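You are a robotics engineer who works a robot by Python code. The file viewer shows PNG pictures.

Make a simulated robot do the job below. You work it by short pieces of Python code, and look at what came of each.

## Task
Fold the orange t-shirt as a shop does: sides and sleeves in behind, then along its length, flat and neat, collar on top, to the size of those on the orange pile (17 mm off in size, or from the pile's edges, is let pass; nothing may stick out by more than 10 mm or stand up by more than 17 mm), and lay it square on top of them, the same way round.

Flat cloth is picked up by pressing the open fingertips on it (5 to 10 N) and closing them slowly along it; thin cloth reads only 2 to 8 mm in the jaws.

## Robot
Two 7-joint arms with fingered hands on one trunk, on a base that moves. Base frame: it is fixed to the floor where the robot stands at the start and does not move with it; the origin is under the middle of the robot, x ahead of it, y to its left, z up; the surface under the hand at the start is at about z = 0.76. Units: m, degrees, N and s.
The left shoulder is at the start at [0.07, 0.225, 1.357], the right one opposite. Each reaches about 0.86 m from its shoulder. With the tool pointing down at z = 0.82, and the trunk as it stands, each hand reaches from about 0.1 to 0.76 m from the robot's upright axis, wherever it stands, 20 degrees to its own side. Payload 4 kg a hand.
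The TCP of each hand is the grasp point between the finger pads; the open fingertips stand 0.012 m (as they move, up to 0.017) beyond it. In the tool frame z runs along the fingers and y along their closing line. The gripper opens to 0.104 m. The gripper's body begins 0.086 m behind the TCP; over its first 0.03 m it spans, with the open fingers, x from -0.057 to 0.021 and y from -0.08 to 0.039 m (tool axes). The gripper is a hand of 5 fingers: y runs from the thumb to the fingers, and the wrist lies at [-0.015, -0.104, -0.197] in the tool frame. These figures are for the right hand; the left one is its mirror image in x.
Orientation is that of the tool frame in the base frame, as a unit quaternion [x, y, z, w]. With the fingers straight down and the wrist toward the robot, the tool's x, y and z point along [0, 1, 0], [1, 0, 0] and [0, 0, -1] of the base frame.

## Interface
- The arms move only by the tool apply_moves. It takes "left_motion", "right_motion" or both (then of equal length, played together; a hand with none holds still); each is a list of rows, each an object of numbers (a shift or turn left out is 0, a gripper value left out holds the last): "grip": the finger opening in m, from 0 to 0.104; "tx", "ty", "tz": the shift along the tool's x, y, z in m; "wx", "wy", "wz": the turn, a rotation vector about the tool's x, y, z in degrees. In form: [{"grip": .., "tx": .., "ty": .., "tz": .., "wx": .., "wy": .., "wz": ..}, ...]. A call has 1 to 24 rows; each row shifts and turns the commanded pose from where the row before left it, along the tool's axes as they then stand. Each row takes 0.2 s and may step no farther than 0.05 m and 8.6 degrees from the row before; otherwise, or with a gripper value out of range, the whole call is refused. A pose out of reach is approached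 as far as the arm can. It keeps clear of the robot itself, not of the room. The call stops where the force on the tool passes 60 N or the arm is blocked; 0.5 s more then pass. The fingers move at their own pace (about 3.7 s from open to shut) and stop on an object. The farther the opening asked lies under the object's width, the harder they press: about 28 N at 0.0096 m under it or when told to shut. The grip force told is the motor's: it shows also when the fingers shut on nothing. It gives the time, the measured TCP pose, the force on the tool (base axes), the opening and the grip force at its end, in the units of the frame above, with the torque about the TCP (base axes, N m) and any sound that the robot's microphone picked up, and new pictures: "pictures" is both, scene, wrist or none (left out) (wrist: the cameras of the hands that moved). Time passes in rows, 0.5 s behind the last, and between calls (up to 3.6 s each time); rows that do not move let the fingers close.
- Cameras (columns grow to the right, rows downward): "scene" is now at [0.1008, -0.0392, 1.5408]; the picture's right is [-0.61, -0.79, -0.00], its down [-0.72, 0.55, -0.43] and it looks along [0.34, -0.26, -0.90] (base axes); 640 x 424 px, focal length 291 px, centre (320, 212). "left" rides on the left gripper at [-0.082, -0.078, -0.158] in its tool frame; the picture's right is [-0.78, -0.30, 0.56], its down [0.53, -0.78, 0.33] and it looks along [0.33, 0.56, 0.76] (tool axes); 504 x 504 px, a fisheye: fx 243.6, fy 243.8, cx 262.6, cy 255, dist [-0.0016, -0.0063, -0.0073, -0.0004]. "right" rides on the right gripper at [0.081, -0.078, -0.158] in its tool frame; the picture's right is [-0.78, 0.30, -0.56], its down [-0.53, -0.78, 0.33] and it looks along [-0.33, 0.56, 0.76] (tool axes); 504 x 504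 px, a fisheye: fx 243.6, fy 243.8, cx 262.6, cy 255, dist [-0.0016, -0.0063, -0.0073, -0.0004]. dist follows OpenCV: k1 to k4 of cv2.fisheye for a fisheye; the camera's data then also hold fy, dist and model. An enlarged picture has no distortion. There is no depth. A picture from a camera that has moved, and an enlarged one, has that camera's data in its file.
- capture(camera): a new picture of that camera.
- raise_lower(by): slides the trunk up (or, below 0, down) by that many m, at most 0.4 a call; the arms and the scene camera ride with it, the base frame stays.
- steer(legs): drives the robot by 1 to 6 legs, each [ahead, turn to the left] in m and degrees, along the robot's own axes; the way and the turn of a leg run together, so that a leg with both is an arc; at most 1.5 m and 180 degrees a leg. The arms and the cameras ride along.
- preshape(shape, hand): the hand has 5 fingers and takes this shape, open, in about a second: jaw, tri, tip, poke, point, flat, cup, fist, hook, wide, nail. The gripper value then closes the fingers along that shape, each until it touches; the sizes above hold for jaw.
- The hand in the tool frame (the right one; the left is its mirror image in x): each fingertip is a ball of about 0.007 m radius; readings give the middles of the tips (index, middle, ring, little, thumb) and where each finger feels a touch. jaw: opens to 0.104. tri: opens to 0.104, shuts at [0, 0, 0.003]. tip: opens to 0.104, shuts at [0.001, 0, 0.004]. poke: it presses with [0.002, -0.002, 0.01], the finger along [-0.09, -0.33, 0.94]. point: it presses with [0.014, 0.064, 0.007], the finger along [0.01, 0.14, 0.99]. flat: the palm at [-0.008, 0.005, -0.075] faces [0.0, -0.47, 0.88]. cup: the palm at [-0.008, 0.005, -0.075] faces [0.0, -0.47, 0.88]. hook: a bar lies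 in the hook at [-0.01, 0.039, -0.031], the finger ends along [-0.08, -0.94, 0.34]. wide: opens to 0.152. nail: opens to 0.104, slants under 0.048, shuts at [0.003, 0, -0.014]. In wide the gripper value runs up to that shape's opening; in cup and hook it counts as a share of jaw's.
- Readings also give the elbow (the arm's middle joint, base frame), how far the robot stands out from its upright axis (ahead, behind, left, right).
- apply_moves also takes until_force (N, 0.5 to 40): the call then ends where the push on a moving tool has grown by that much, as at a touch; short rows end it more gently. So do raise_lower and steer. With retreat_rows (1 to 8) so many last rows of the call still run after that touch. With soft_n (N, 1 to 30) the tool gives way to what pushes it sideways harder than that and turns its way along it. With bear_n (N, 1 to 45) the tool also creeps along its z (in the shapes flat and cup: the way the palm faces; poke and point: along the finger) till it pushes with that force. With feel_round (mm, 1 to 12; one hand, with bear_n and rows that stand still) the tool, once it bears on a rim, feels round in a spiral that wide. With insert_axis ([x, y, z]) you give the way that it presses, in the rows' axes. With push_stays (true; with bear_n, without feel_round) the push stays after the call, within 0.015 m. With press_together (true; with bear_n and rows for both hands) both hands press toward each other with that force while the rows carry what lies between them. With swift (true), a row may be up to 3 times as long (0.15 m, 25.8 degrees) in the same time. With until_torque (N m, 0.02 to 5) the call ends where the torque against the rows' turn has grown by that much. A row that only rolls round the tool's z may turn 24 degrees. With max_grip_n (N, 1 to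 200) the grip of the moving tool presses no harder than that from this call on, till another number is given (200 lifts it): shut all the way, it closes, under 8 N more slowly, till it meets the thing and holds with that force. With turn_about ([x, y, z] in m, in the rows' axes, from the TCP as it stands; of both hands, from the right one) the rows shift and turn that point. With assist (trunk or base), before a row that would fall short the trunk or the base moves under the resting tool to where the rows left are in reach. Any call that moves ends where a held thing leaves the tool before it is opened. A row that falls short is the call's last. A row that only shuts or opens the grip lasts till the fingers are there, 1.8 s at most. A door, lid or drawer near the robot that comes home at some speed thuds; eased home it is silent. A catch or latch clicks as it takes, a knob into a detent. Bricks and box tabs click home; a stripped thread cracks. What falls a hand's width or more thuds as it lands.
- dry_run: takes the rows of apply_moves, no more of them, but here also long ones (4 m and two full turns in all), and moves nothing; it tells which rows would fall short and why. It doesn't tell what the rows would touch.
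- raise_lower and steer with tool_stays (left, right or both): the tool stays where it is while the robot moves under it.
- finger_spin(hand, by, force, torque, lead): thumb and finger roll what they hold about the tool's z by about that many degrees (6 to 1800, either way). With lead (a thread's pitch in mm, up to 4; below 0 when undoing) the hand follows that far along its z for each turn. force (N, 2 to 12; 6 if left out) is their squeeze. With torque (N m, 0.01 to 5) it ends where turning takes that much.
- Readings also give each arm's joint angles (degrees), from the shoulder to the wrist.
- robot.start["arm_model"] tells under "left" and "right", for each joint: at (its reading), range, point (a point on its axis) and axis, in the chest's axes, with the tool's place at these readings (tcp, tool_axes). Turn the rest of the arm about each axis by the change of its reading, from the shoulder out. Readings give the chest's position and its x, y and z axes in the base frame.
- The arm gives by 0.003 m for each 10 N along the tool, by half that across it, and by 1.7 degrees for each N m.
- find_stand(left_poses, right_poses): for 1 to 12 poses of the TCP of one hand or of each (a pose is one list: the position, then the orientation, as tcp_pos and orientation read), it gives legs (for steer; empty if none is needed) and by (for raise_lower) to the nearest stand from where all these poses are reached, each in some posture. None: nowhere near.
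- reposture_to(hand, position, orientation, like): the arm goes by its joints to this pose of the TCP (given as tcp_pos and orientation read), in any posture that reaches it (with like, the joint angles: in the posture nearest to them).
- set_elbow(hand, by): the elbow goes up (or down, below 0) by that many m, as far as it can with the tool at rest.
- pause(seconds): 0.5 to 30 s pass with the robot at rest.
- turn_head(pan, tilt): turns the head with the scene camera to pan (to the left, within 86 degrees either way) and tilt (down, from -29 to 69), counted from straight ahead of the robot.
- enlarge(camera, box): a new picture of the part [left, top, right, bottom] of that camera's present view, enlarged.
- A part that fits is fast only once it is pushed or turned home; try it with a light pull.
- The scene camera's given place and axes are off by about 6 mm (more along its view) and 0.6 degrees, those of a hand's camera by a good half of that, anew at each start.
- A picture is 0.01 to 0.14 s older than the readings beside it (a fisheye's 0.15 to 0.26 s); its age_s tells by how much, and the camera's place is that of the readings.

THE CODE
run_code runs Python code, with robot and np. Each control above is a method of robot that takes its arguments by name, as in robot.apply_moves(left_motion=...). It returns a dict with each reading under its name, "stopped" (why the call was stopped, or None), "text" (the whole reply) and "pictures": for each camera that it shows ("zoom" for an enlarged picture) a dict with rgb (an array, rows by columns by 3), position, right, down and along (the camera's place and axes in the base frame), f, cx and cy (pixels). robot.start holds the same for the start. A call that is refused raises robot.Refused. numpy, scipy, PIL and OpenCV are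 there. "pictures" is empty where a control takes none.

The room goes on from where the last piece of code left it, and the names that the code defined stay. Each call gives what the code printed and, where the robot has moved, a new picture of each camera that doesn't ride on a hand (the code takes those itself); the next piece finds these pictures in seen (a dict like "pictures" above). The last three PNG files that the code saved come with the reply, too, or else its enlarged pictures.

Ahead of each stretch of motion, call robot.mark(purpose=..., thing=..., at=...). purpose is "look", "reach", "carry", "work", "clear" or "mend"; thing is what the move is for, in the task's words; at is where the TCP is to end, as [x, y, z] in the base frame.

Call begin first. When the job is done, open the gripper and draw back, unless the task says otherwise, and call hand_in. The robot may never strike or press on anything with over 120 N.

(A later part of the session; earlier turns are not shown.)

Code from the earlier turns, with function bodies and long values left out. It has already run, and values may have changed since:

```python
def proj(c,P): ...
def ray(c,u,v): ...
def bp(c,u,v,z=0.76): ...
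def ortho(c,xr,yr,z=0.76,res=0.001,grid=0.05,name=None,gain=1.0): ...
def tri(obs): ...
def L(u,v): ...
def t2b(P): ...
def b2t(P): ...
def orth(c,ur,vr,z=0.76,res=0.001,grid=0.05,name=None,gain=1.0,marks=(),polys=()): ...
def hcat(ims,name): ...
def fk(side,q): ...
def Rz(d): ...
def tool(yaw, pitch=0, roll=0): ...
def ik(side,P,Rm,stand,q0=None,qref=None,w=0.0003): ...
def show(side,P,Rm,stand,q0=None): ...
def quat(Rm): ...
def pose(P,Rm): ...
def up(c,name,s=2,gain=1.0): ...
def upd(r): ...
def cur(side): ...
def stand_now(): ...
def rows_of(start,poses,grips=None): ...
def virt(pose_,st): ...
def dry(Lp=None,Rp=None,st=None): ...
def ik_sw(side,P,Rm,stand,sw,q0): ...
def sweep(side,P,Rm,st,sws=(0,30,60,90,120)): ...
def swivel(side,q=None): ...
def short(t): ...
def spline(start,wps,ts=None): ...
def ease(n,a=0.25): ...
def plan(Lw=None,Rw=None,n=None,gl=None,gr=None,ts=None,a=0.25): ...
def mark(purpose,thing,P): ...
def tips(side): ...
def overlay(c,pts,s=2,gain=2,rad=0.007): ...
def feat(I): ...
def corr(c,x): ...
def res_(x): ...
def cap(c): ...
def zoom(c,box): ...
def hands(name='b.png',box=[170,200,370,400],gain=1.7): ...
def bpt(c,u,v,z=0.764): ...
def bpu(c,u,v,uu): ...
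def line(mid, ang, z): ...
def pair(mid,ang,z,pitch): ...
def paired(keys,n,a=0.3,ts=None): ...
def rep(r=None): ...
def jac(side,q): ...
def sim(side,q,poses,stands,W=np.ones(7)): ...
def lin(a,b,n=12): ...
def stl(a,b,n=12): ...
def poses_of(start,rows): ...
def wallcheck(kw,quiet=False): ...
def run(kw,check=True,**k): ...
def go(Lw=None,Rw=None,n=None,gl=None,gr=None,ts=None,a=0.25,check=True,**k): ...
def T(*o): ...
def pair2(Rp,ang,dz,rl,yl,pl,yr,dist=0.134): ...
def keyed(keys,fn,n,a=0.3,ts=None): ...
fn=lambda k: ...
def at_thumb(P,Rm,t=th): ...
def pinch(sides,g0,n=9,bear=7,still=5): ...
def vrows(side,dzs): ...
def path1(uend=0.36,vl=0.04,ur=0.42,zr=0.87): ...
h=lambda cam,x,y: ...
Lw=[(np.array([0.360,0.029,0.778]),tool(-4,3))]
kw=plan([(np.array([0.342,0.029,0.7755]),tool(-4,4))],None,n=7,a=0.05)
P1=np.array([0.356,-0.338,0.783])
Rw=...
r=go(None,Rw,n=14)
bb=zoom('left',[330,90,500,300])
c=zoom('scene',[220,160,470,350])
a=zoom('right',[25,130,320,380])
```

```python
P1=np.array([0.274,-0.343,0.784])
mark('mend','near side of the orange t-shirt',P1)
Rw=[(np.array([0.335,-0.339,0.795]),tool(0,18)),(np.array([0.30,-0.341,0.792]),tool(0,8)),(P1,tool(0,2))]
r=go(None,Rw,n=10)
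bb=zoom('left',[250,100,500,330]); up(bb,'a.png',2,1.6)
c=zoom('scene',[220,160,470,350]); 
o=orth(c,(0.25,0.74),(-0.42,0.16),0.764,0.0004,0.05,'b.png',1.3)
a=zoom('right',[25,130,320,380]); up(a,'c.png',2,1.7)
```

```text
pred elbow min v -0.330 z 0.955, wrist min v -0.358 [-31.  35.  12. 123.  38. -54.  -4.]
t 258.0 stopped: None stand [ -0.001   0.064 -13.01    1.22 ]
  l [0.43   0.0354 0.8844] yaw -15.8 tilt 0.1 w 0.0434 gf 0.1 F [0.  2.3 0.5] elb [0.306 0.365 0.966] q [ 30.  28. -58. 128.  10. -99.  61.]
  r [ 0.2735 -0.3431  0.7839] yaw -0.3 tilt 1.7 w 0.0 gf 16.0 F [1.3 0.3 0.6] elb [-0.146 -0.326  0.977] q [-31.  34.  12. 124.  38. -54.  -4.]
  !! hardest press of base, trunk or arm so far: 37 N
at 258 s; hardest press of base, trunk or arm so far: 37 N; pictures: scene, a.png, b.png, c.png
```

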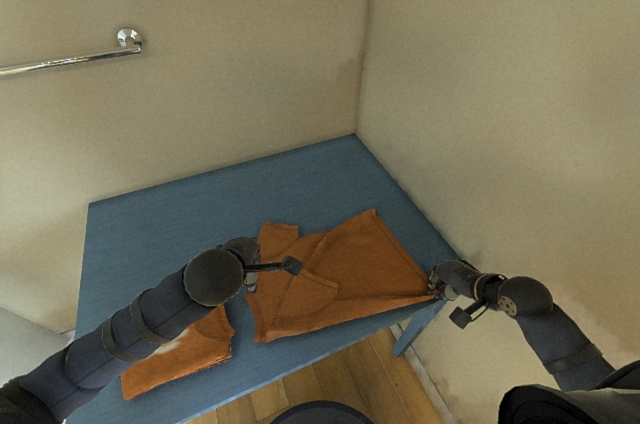

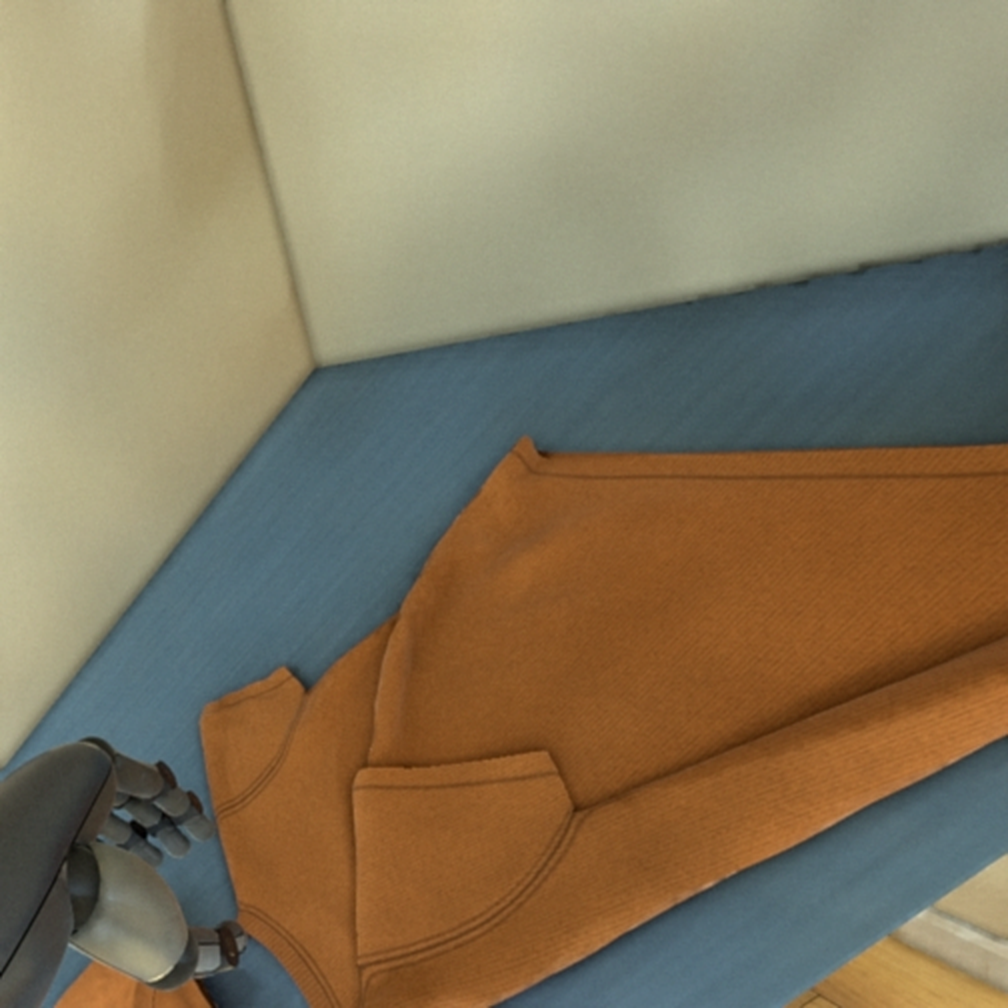

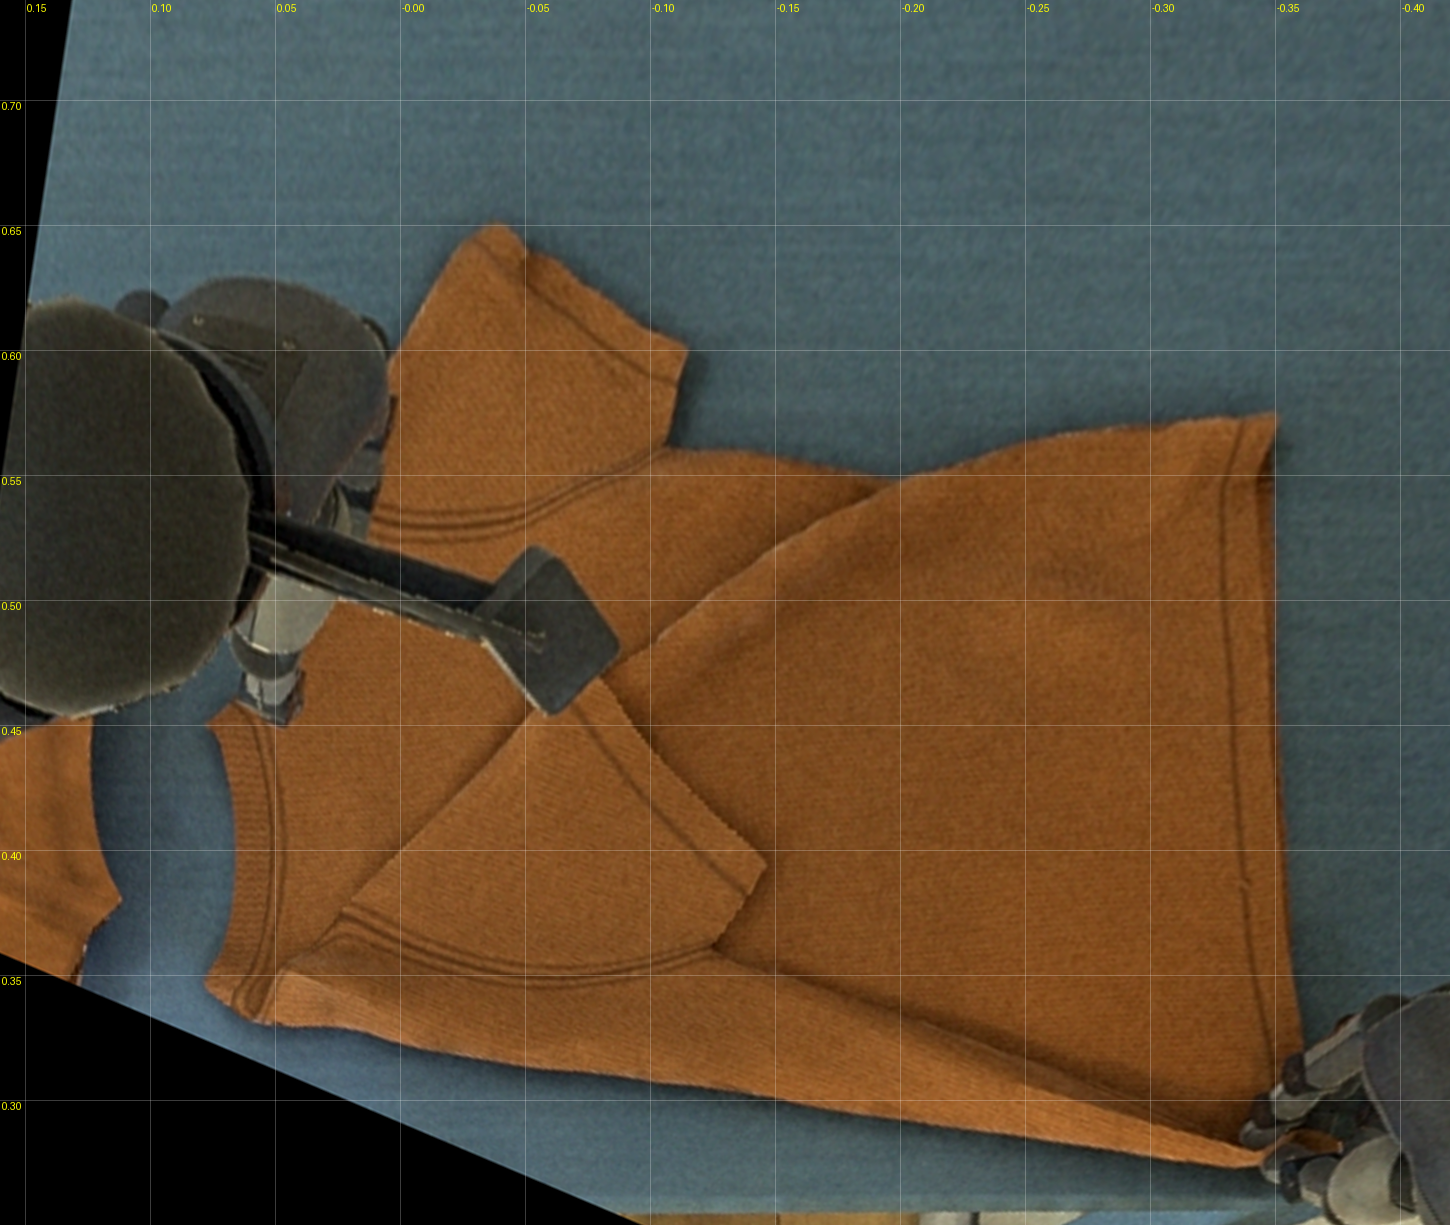

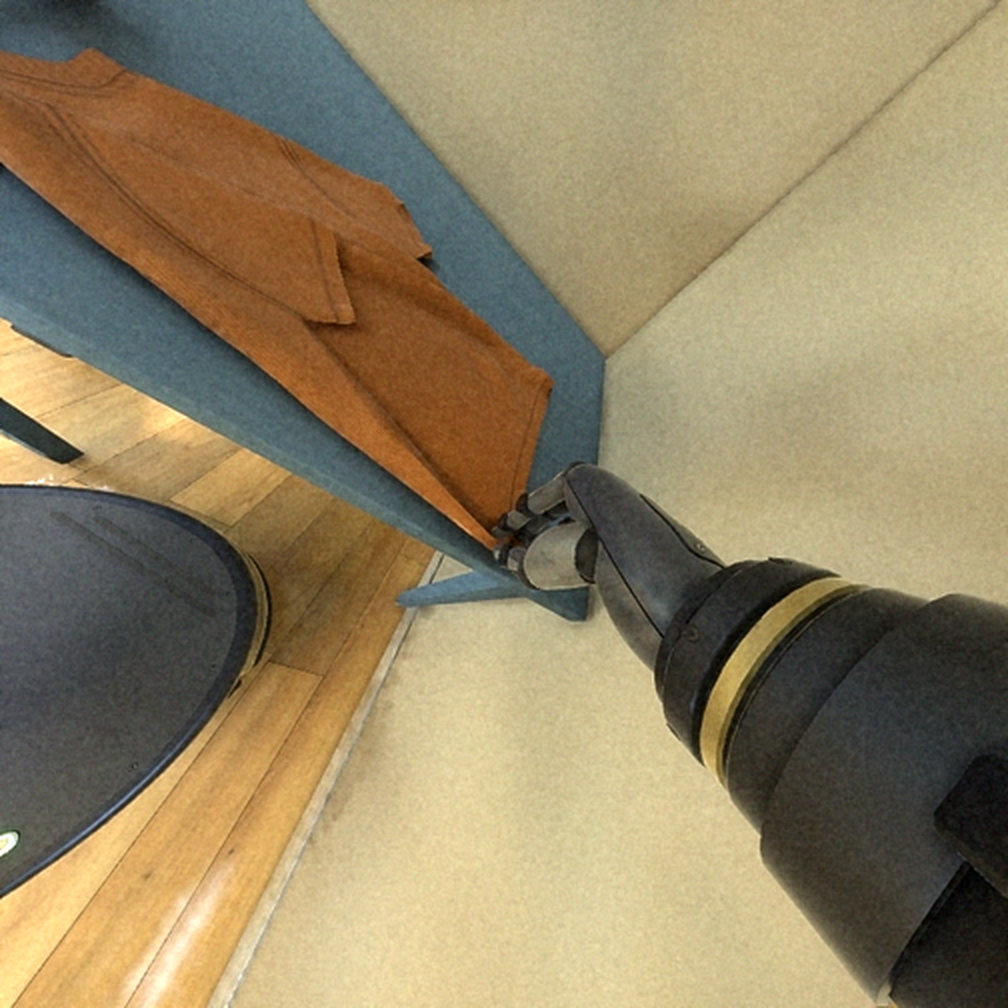

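```python
P1=np.array([0.350,-0.345,0.781])
mark('work','near side of the orange t-shirt',P1)
Rw=[(np.array([0.287,-0.345,0.796]),tool(0,0)),(np.array([0.315,-0.347,0.802]),tool(0,-3)),(np.array([0.340,-0.346,0.792]),tool(0,-5)),(P1,tool(0,-5))]
r=go(None,Rw,n=12)
bb=zoom('left',[250,100,500,330]); up(bb,'a.png',2,1.6)
c=zoom('scene',[220,160,470,350]); 
o=orth(c,(0.25,0.74),(-0.42,0.16),0.764,0.0004,0.05,'b.png',1.3)
a=zoom('right',[25,130,320,380]); up(a,'c.png',2,1.7)
```

```text
pred elbow min v -0.357 z 0.950, wrist min v -0.362 [ -8.  35.  -1. 113.  35. -68.   1.]
t 260.9 stopped: None stand [ -0.001   0.064 -13.015   1.22 ]
  l [0.4299 0.0354 0.8844] yaw -15.8 tilt 0.1 w 0.0434 gf 0.1 F [0.  2.2 0.4] elb [0.306 0.365 0.966] q [ 30.  28. -58. 128.  10. -99.  61.]
  r [ 0.3509 -0.3438  0.7817] yaw 0.2 tilt 4.3 w 0.0 gf 16.0 F [-1.3 -0.5  0.8] elb [-0.047 -0.353  0.951] q [ -9.  35.  -1. 113.  35. -67.   1.]
  !! hardest press of base, trunk or arm so far: 37 N
at 263 s; hardest press of base, trunk or arm so far: 37 N; pictures: scene, a.png, b.png, c.png
```

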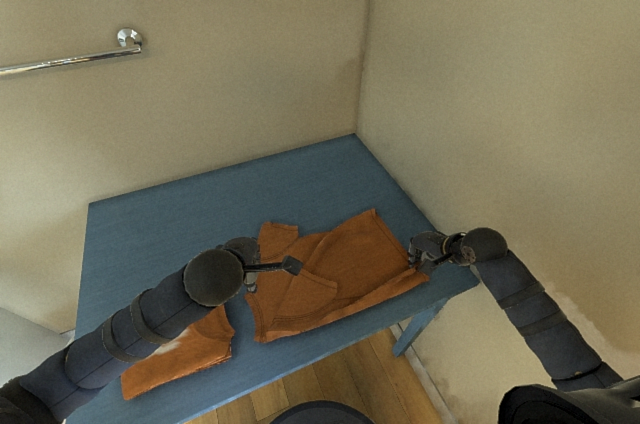

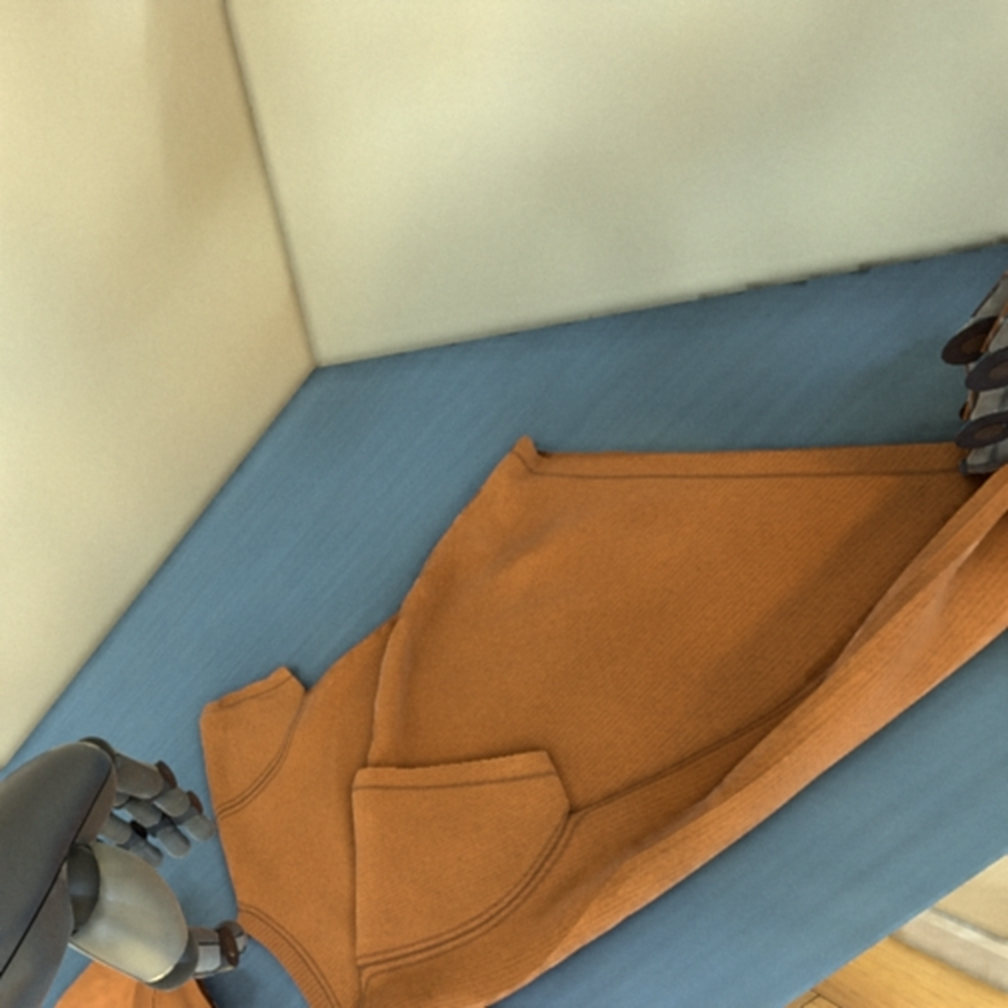

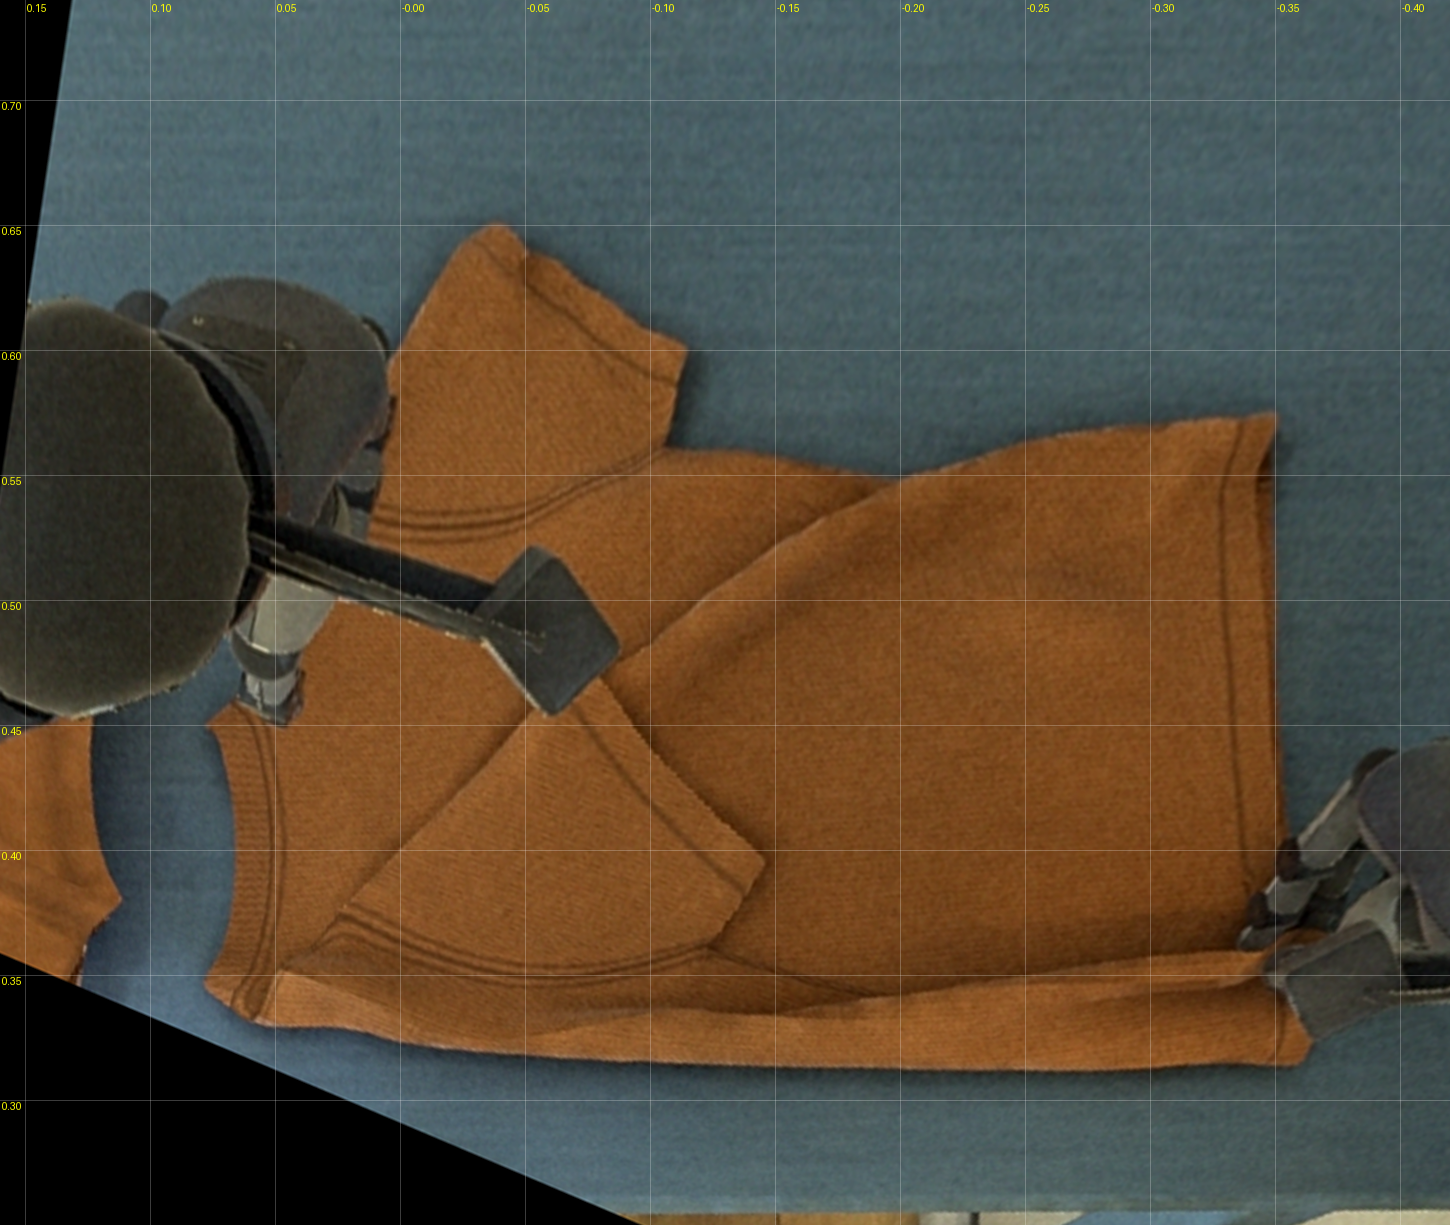

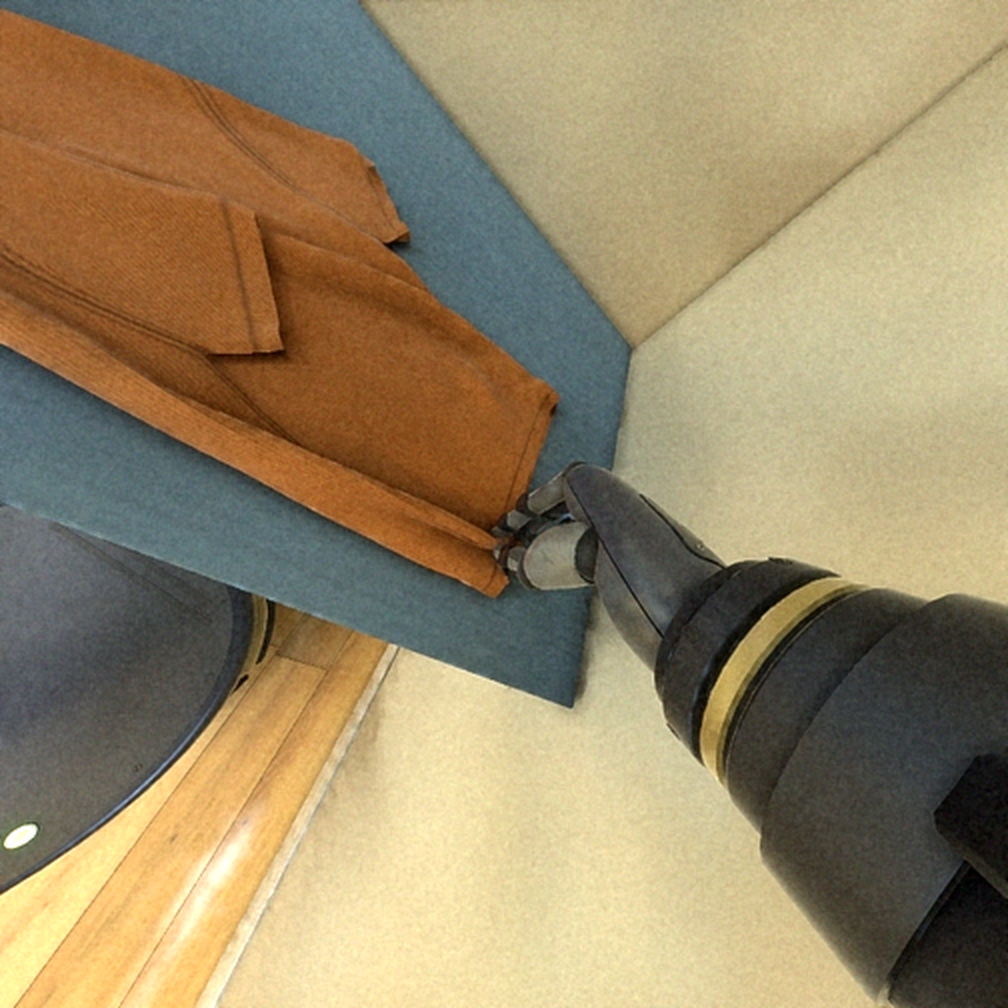

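```python
mark('clear','near side of the orange t-shirt',np.array([0.37,-0.344,0.83]))
kw=plan(None,[(np.array([0.362,-0.344,0.779]),tool(0,-5))],n=5,a=0.05)
for i,row in enumerate(kw['right_motion']): row['grip']=0.030*(i+1)/5
r=robot.apply_moves(max_grip_n=200,**kw); rep(r)
mark('reach','far hem corner of the orange t-shirt',np.array([0.52,-0.335,0.85]))
r=go(None,[(np.array([0.366,-0.344,0.82]),tool(0,-3)),(np.array([0.44,-0.338,0.86]),tool(0,0)),(np.array([0.52,-0.332,0.85]),tool(0,0))],n=10,gr=0.042)
bb=zoom('left',[250,100,500,330]); up(bb,'a.png',2,1.6)
c=zoom('scene',[220,160,470,350]); 
o=orth(c,(0.25,0.74),(-0.42,0.16),0.764,0.0004,0.05,'b.png',1.3)
a=zoom('right',[25,180,330,460]); up(a,'c.png',2,1.7)
```

```text
t 264.7 stopped: None stand [ -0.001   0.064 -13.015   1.22 ]
  l [0.43   0.0354 0.8843] yaw -15.8 tilt 0.1 w 0.0434 gf 0.1 F [-0.   2.1  0.7] elb [0.306 0.365 0.966] q [ 30.  28. -58. 128.  10. -99.  61.]
  r [ 0.3615 -0.344   0.7783] yaw 0.2 tilt 5.5 w 0.028 gf 0.0 F [-1.1 -0.5  1. ] elb [-0.032 -0.353  0.948] q [ -6.  35.  -3. 111.  34. -68.   1.]
  !! hardest press of base, trunk or arm so far: 37 N
  pred elbow min v -0.365 z 0.949, wrist min v -0.359 [ 24.  27. -14.  93.  31. -73.   1.]
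t 267.0 stopped: None stand [ -0.001   0.064 -13.015   1.22 ]
  l [0.4301 0.0353 0.8843] yaw -15.8 tilt 0.1 w 0.0434 gf 0.0 F [0.3 2.7 0.9] elb [0.306 0.365 0.966] q [ 30.  28. -58. 128.  10. -99.  61.]
  r [ 0.5203 -0.3318  0.8504] yaw 0.2 tilt 0.2 w 0.0392 gf 0.1 F [-2.2  0.7  1.1] elb [ 0.119 -0.343  0.957] q [ 24.  27. -13.  93.  31. -73.   1.]
  !! hardest press of base, trunk or arm so far: 37 N
at 267 s; hardest press of base, trunk or arm so far: 37 N; pictures: scene, a.png, b.png, c.png
```

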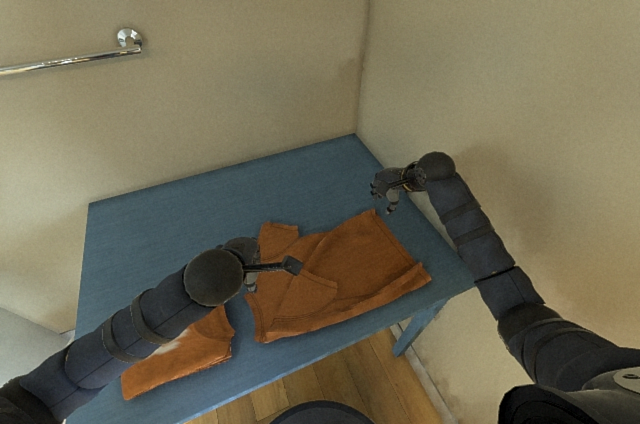

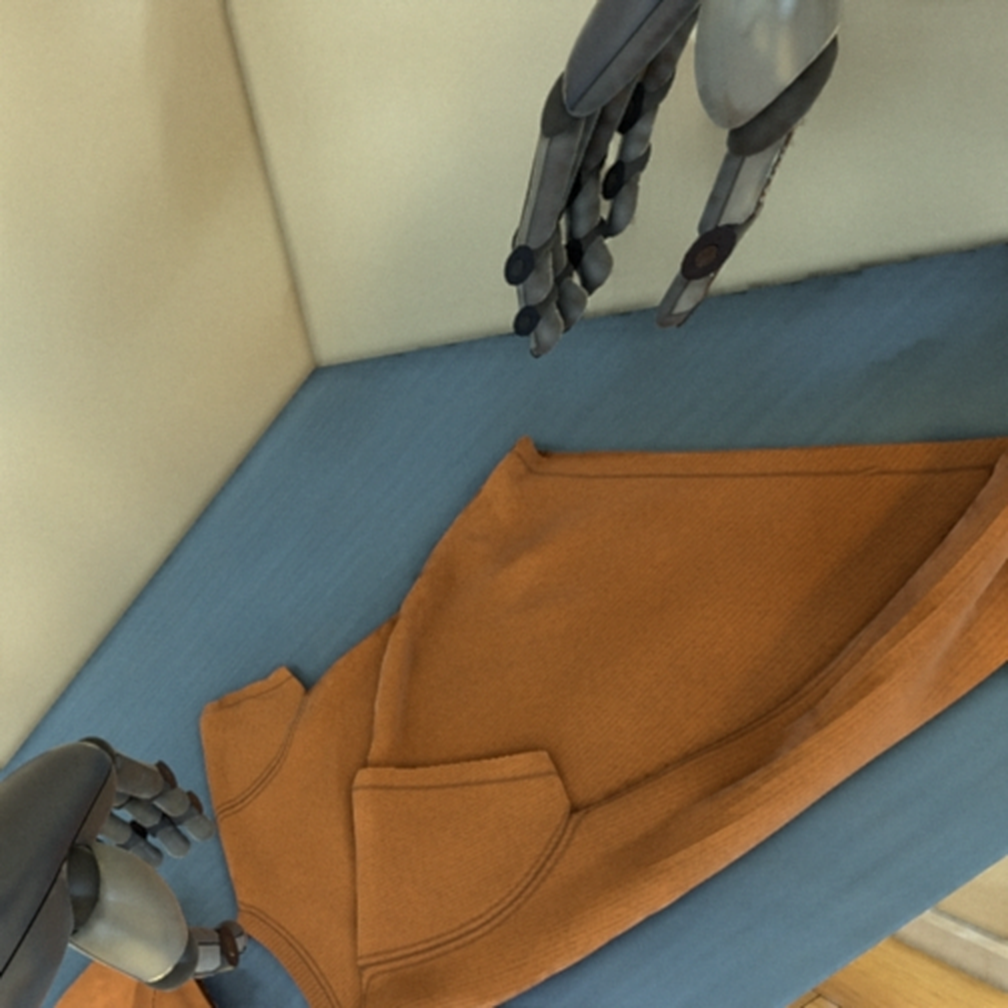

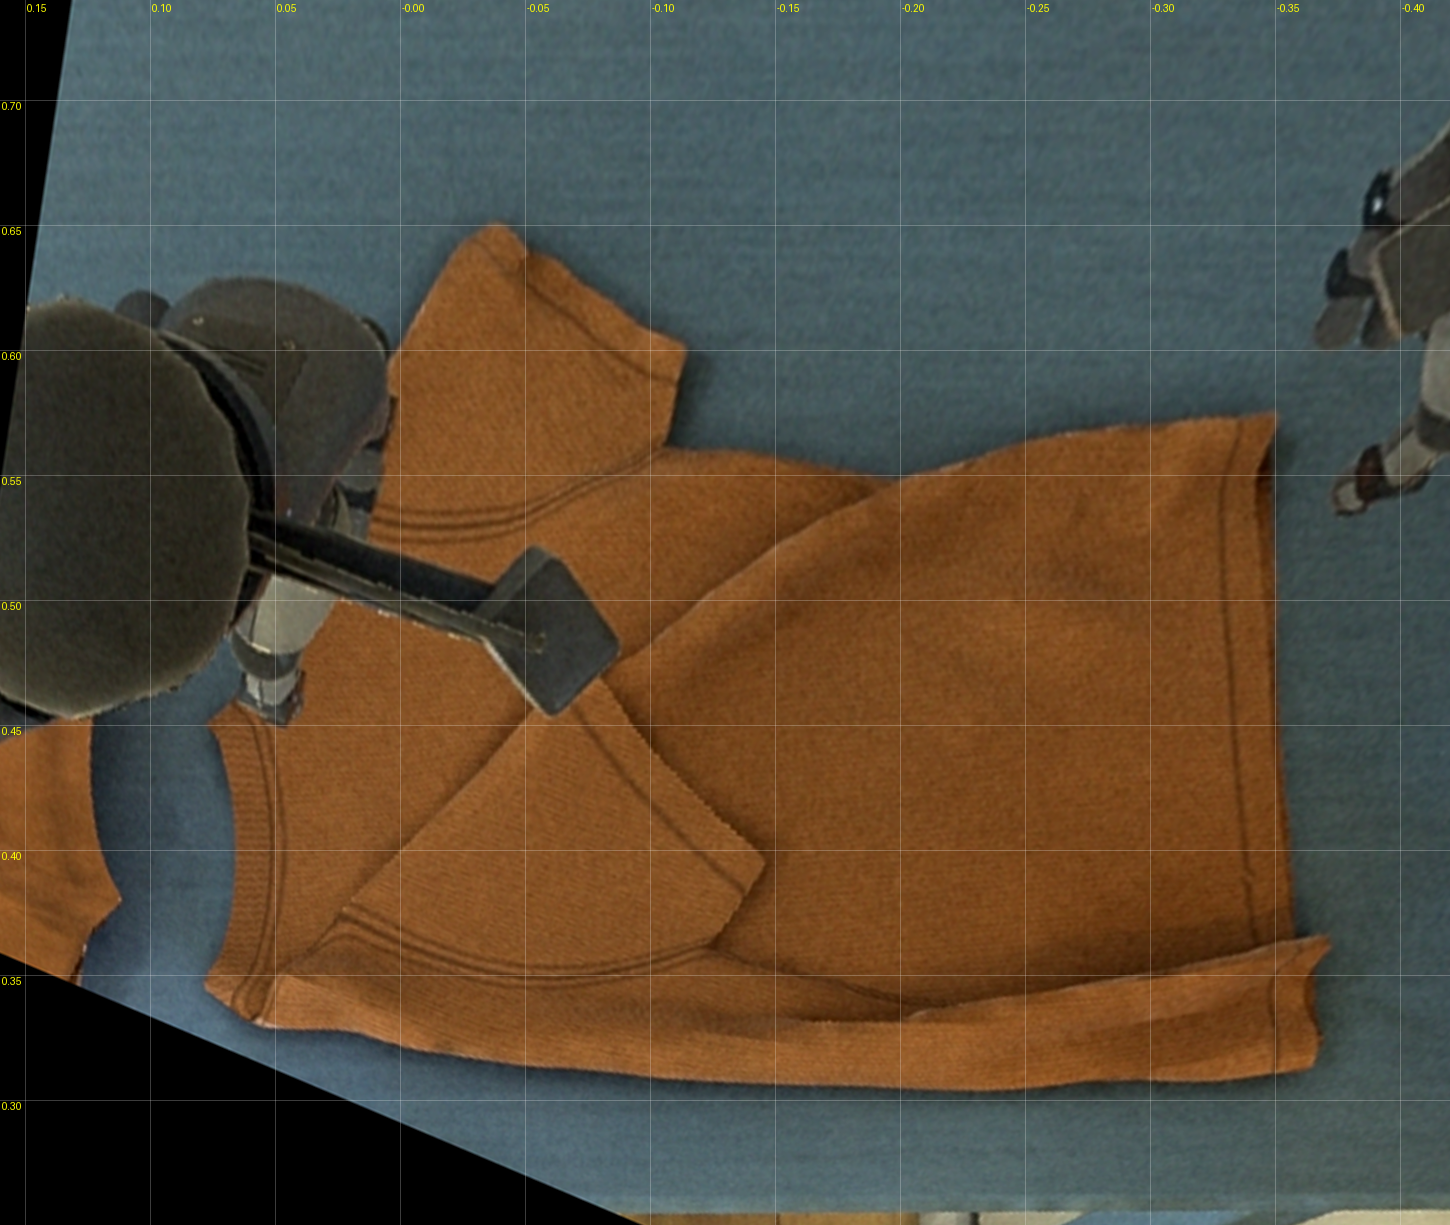

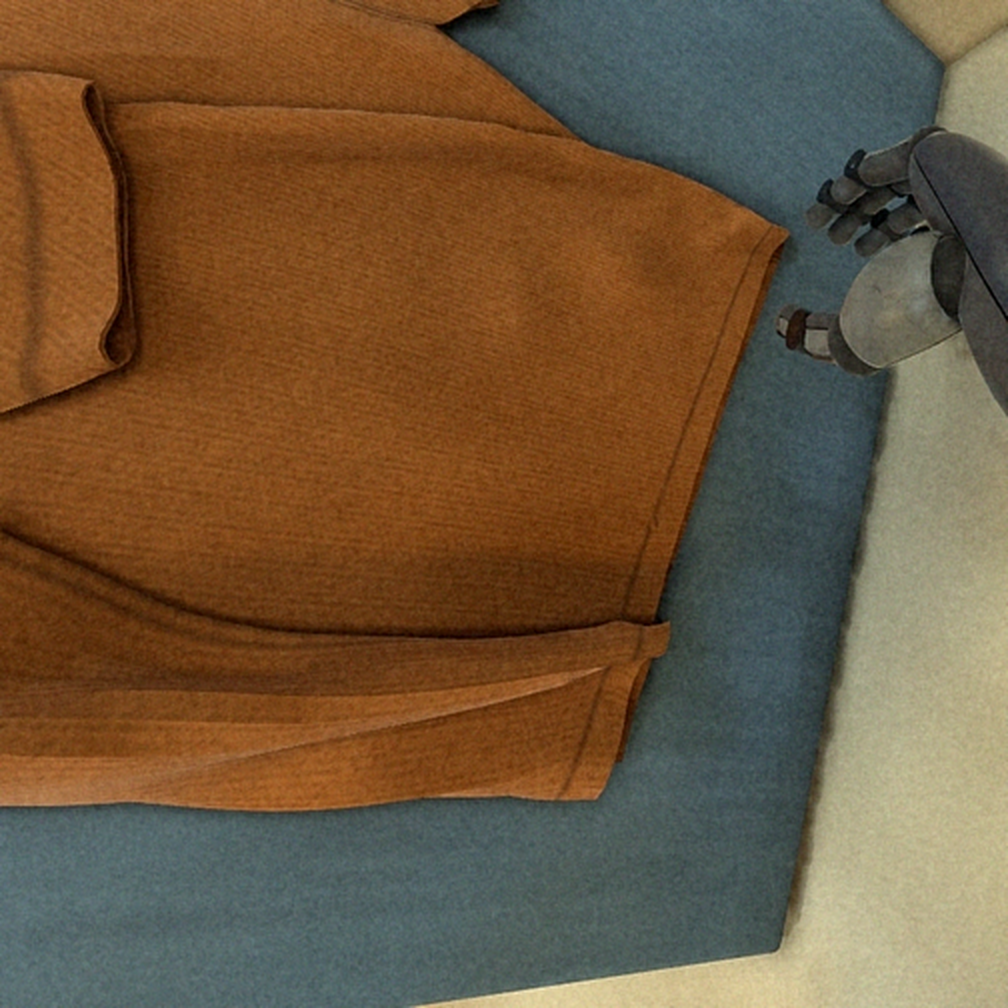

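```python
a=zoom('right',[25,165,115,275]); up(a,'a.png',2,1.7)
bb=zoom('left',[300,210,380,290]); up(bb,'b.png',2,1.6)
c=zoom('scene',[280,255,350,305]); up(c,'c.png',2,1.3)
```

```text
at 267 s; hardest press of base, trunk or arm so far: 37 N; pictures: a.png, b.png, c.png
```

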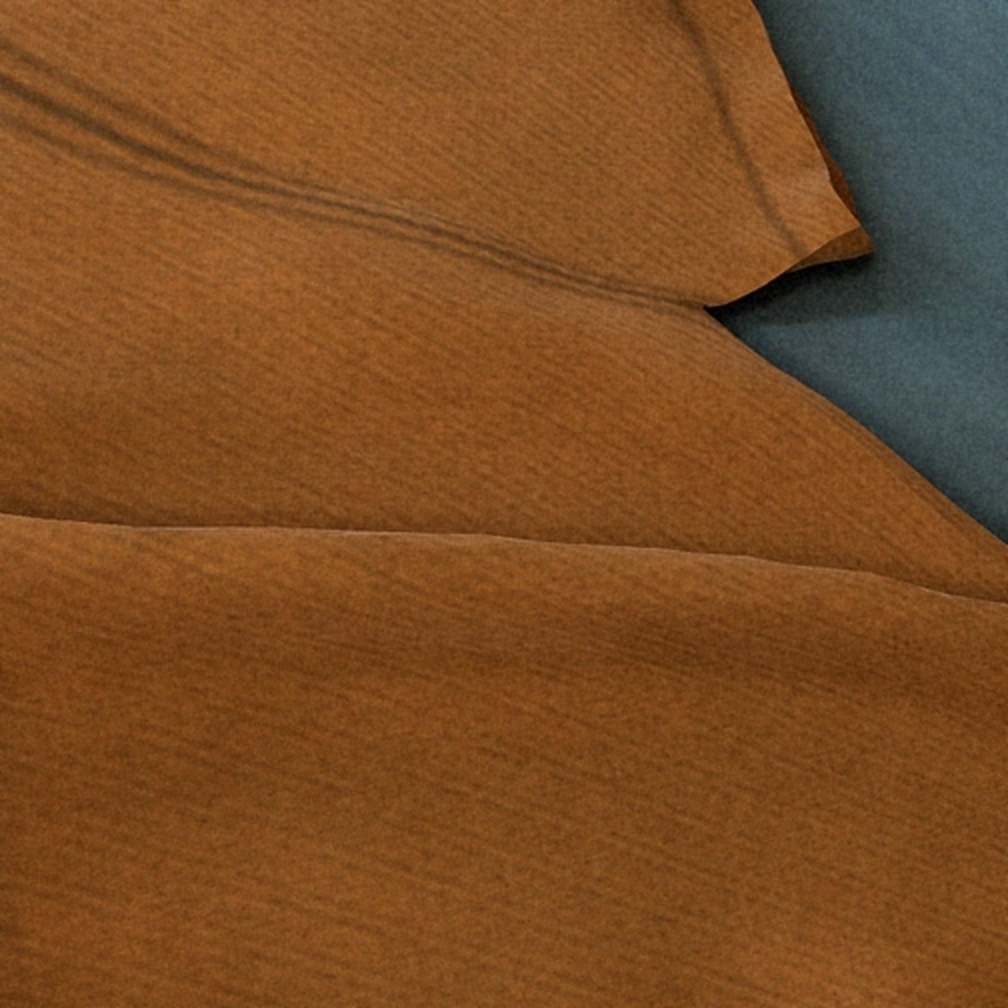

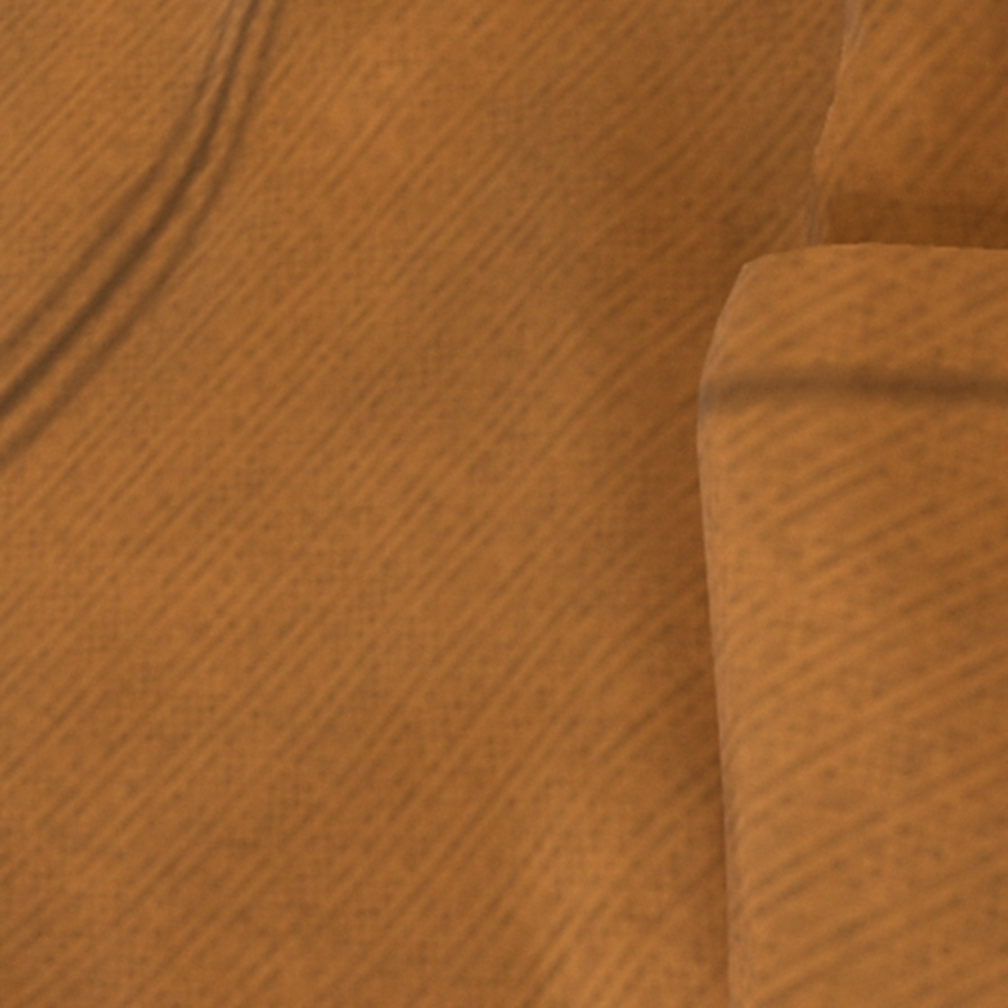

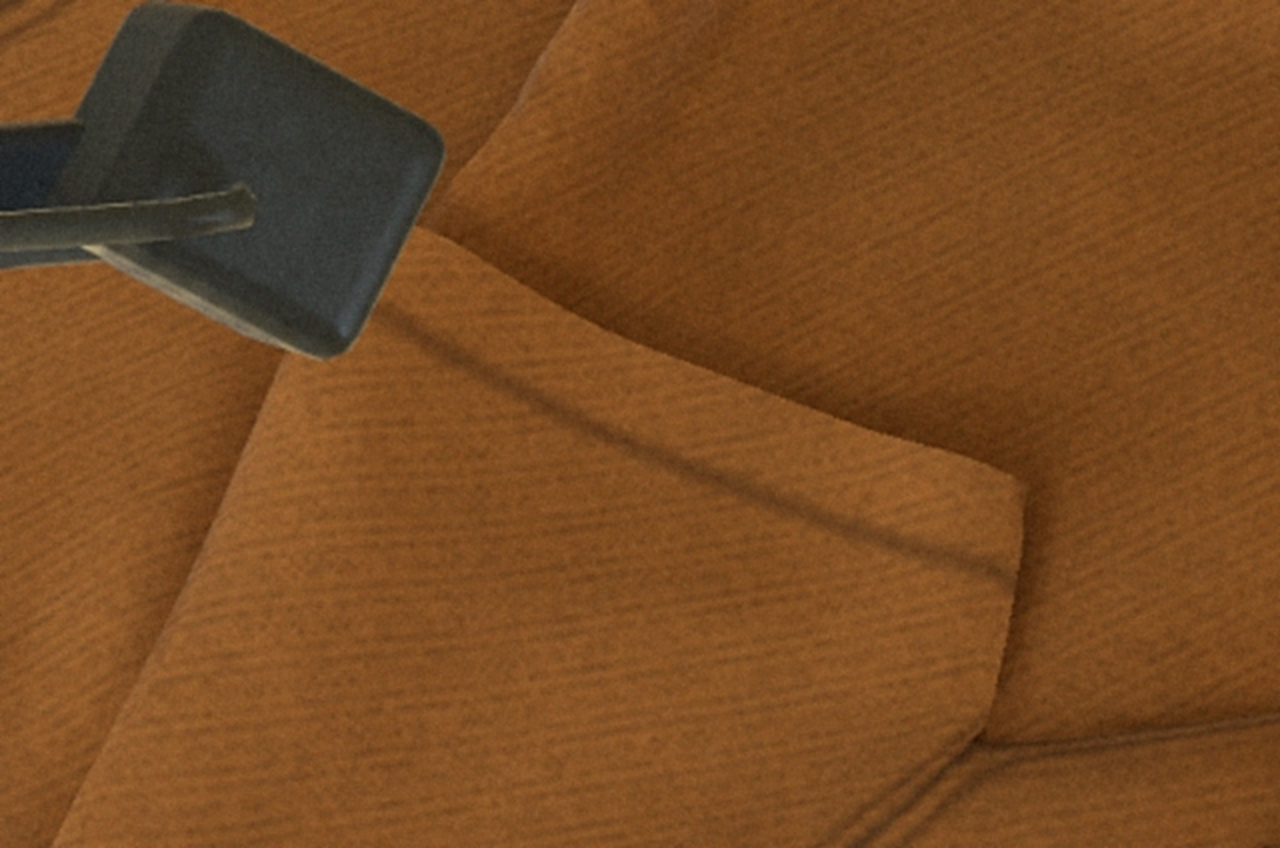

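```python
def box_at(cam,P,half):
    cc=cap(cam); q=proj(cc,np.array(P)); q=np.ravel(q)[:2]
    return [int(q[0]-half),int(q[1]-half),int(q[0]+half),int(q[1]+half)]
def zat(cam,P,half):
    b=box_at(cam,P,half); 
    if cam=='scene':
        cx=(b[0]+b[2])/2; b[0]=int(cx-half*1.5); b[2]=int(cx+half*1.5)
    W,H=(640,424) if cam=='scene' else (504,504)
    b=[max(0,b[0]),max(0,b[1]),min(W,b[2]),min(H,b[3])]
    return zoom(cam,b)
print(box_at('right',[0.435,-0.105,0.775],45))
a=zat('right',[0.435,-0.105,0.775],45); up(a,'a.png',2,1.7)
bb=zat('left',[0.435,-0.105,0.775],60); up(bb,'b.png',2,1.6)
```

```text
[-78, 137, 11, 227]
at 267 s; hardest press of base, trunk or arm so far: 37 N; pictures: a.png, b.png
```

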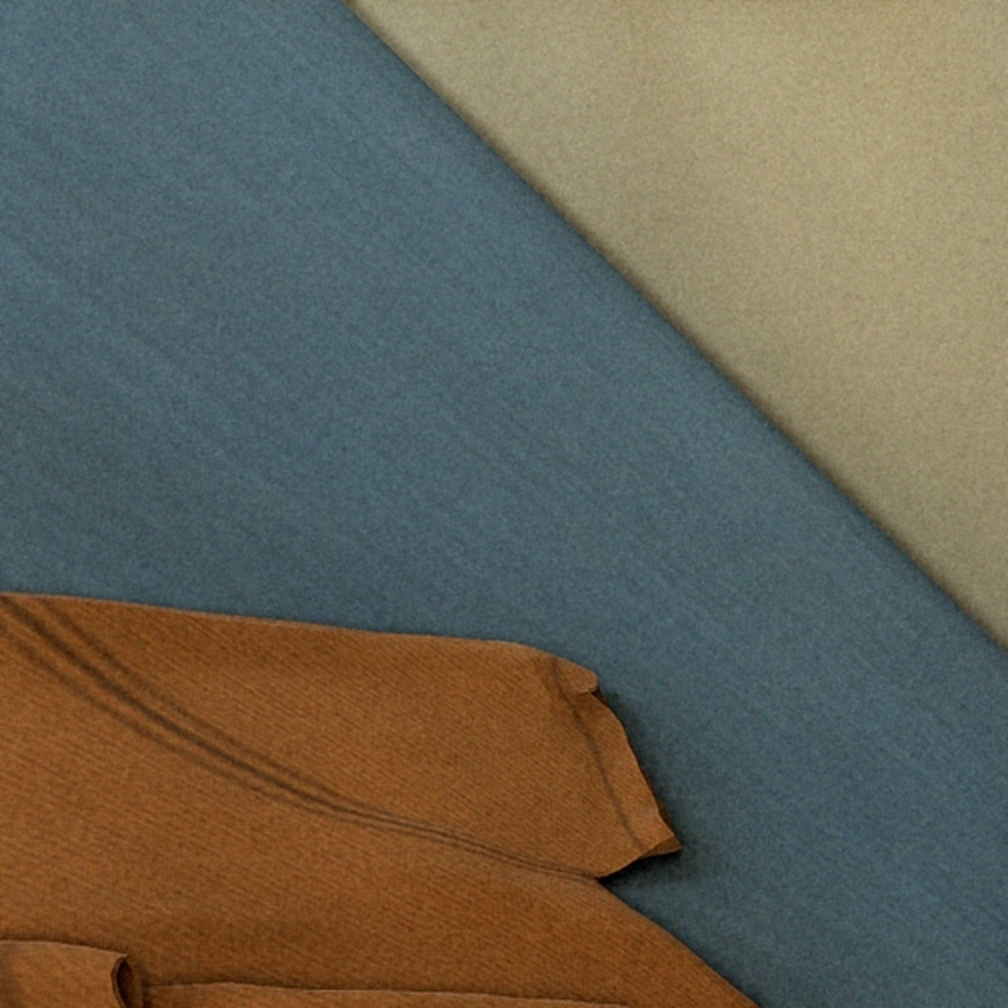

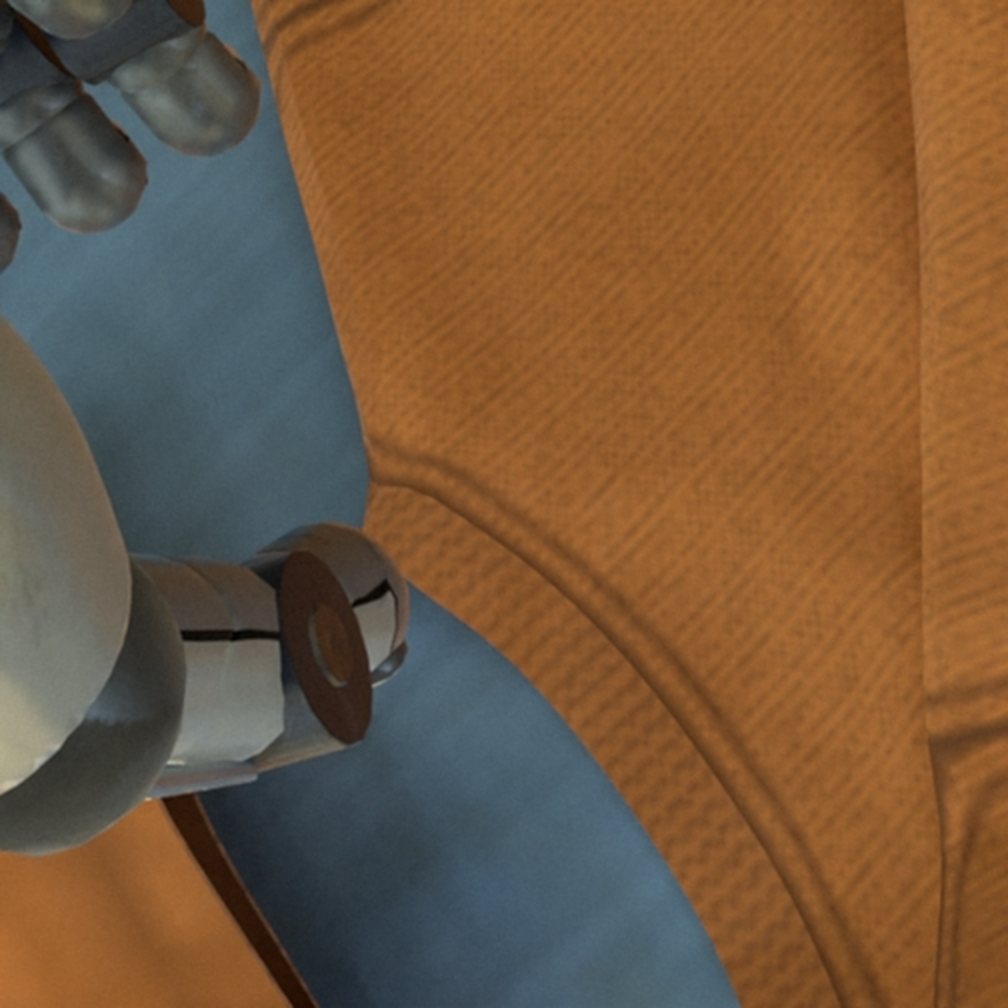

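```python
def box_at(cam,P,half):
    cc=cap(cam); q=np.ravel(proj(cc,t2b(np.array(P,float))))[:2]
    return [int(q[0]-half),int(q[1]-half),int(q[0]+half),int(q[1]+half)]
print(box_at('right',[0.435,-0.105,0.775],45),box_at('left',[0.435,-0.105,0.775],45))
a=zat('right',[0.435,-0.105,0.775],45); up(a,'a.png',2,1.7)
bb=zat('left',[0.435,-0.105,0.775],60); up(bb,'b.png',2,1.6)
```

```text
[-40, 213, 49, 303] [351, 179, 441, 269]
at 267 s; hardest press of base, trunk or arm so far: 37 N; pictures: a.png, b.png
```

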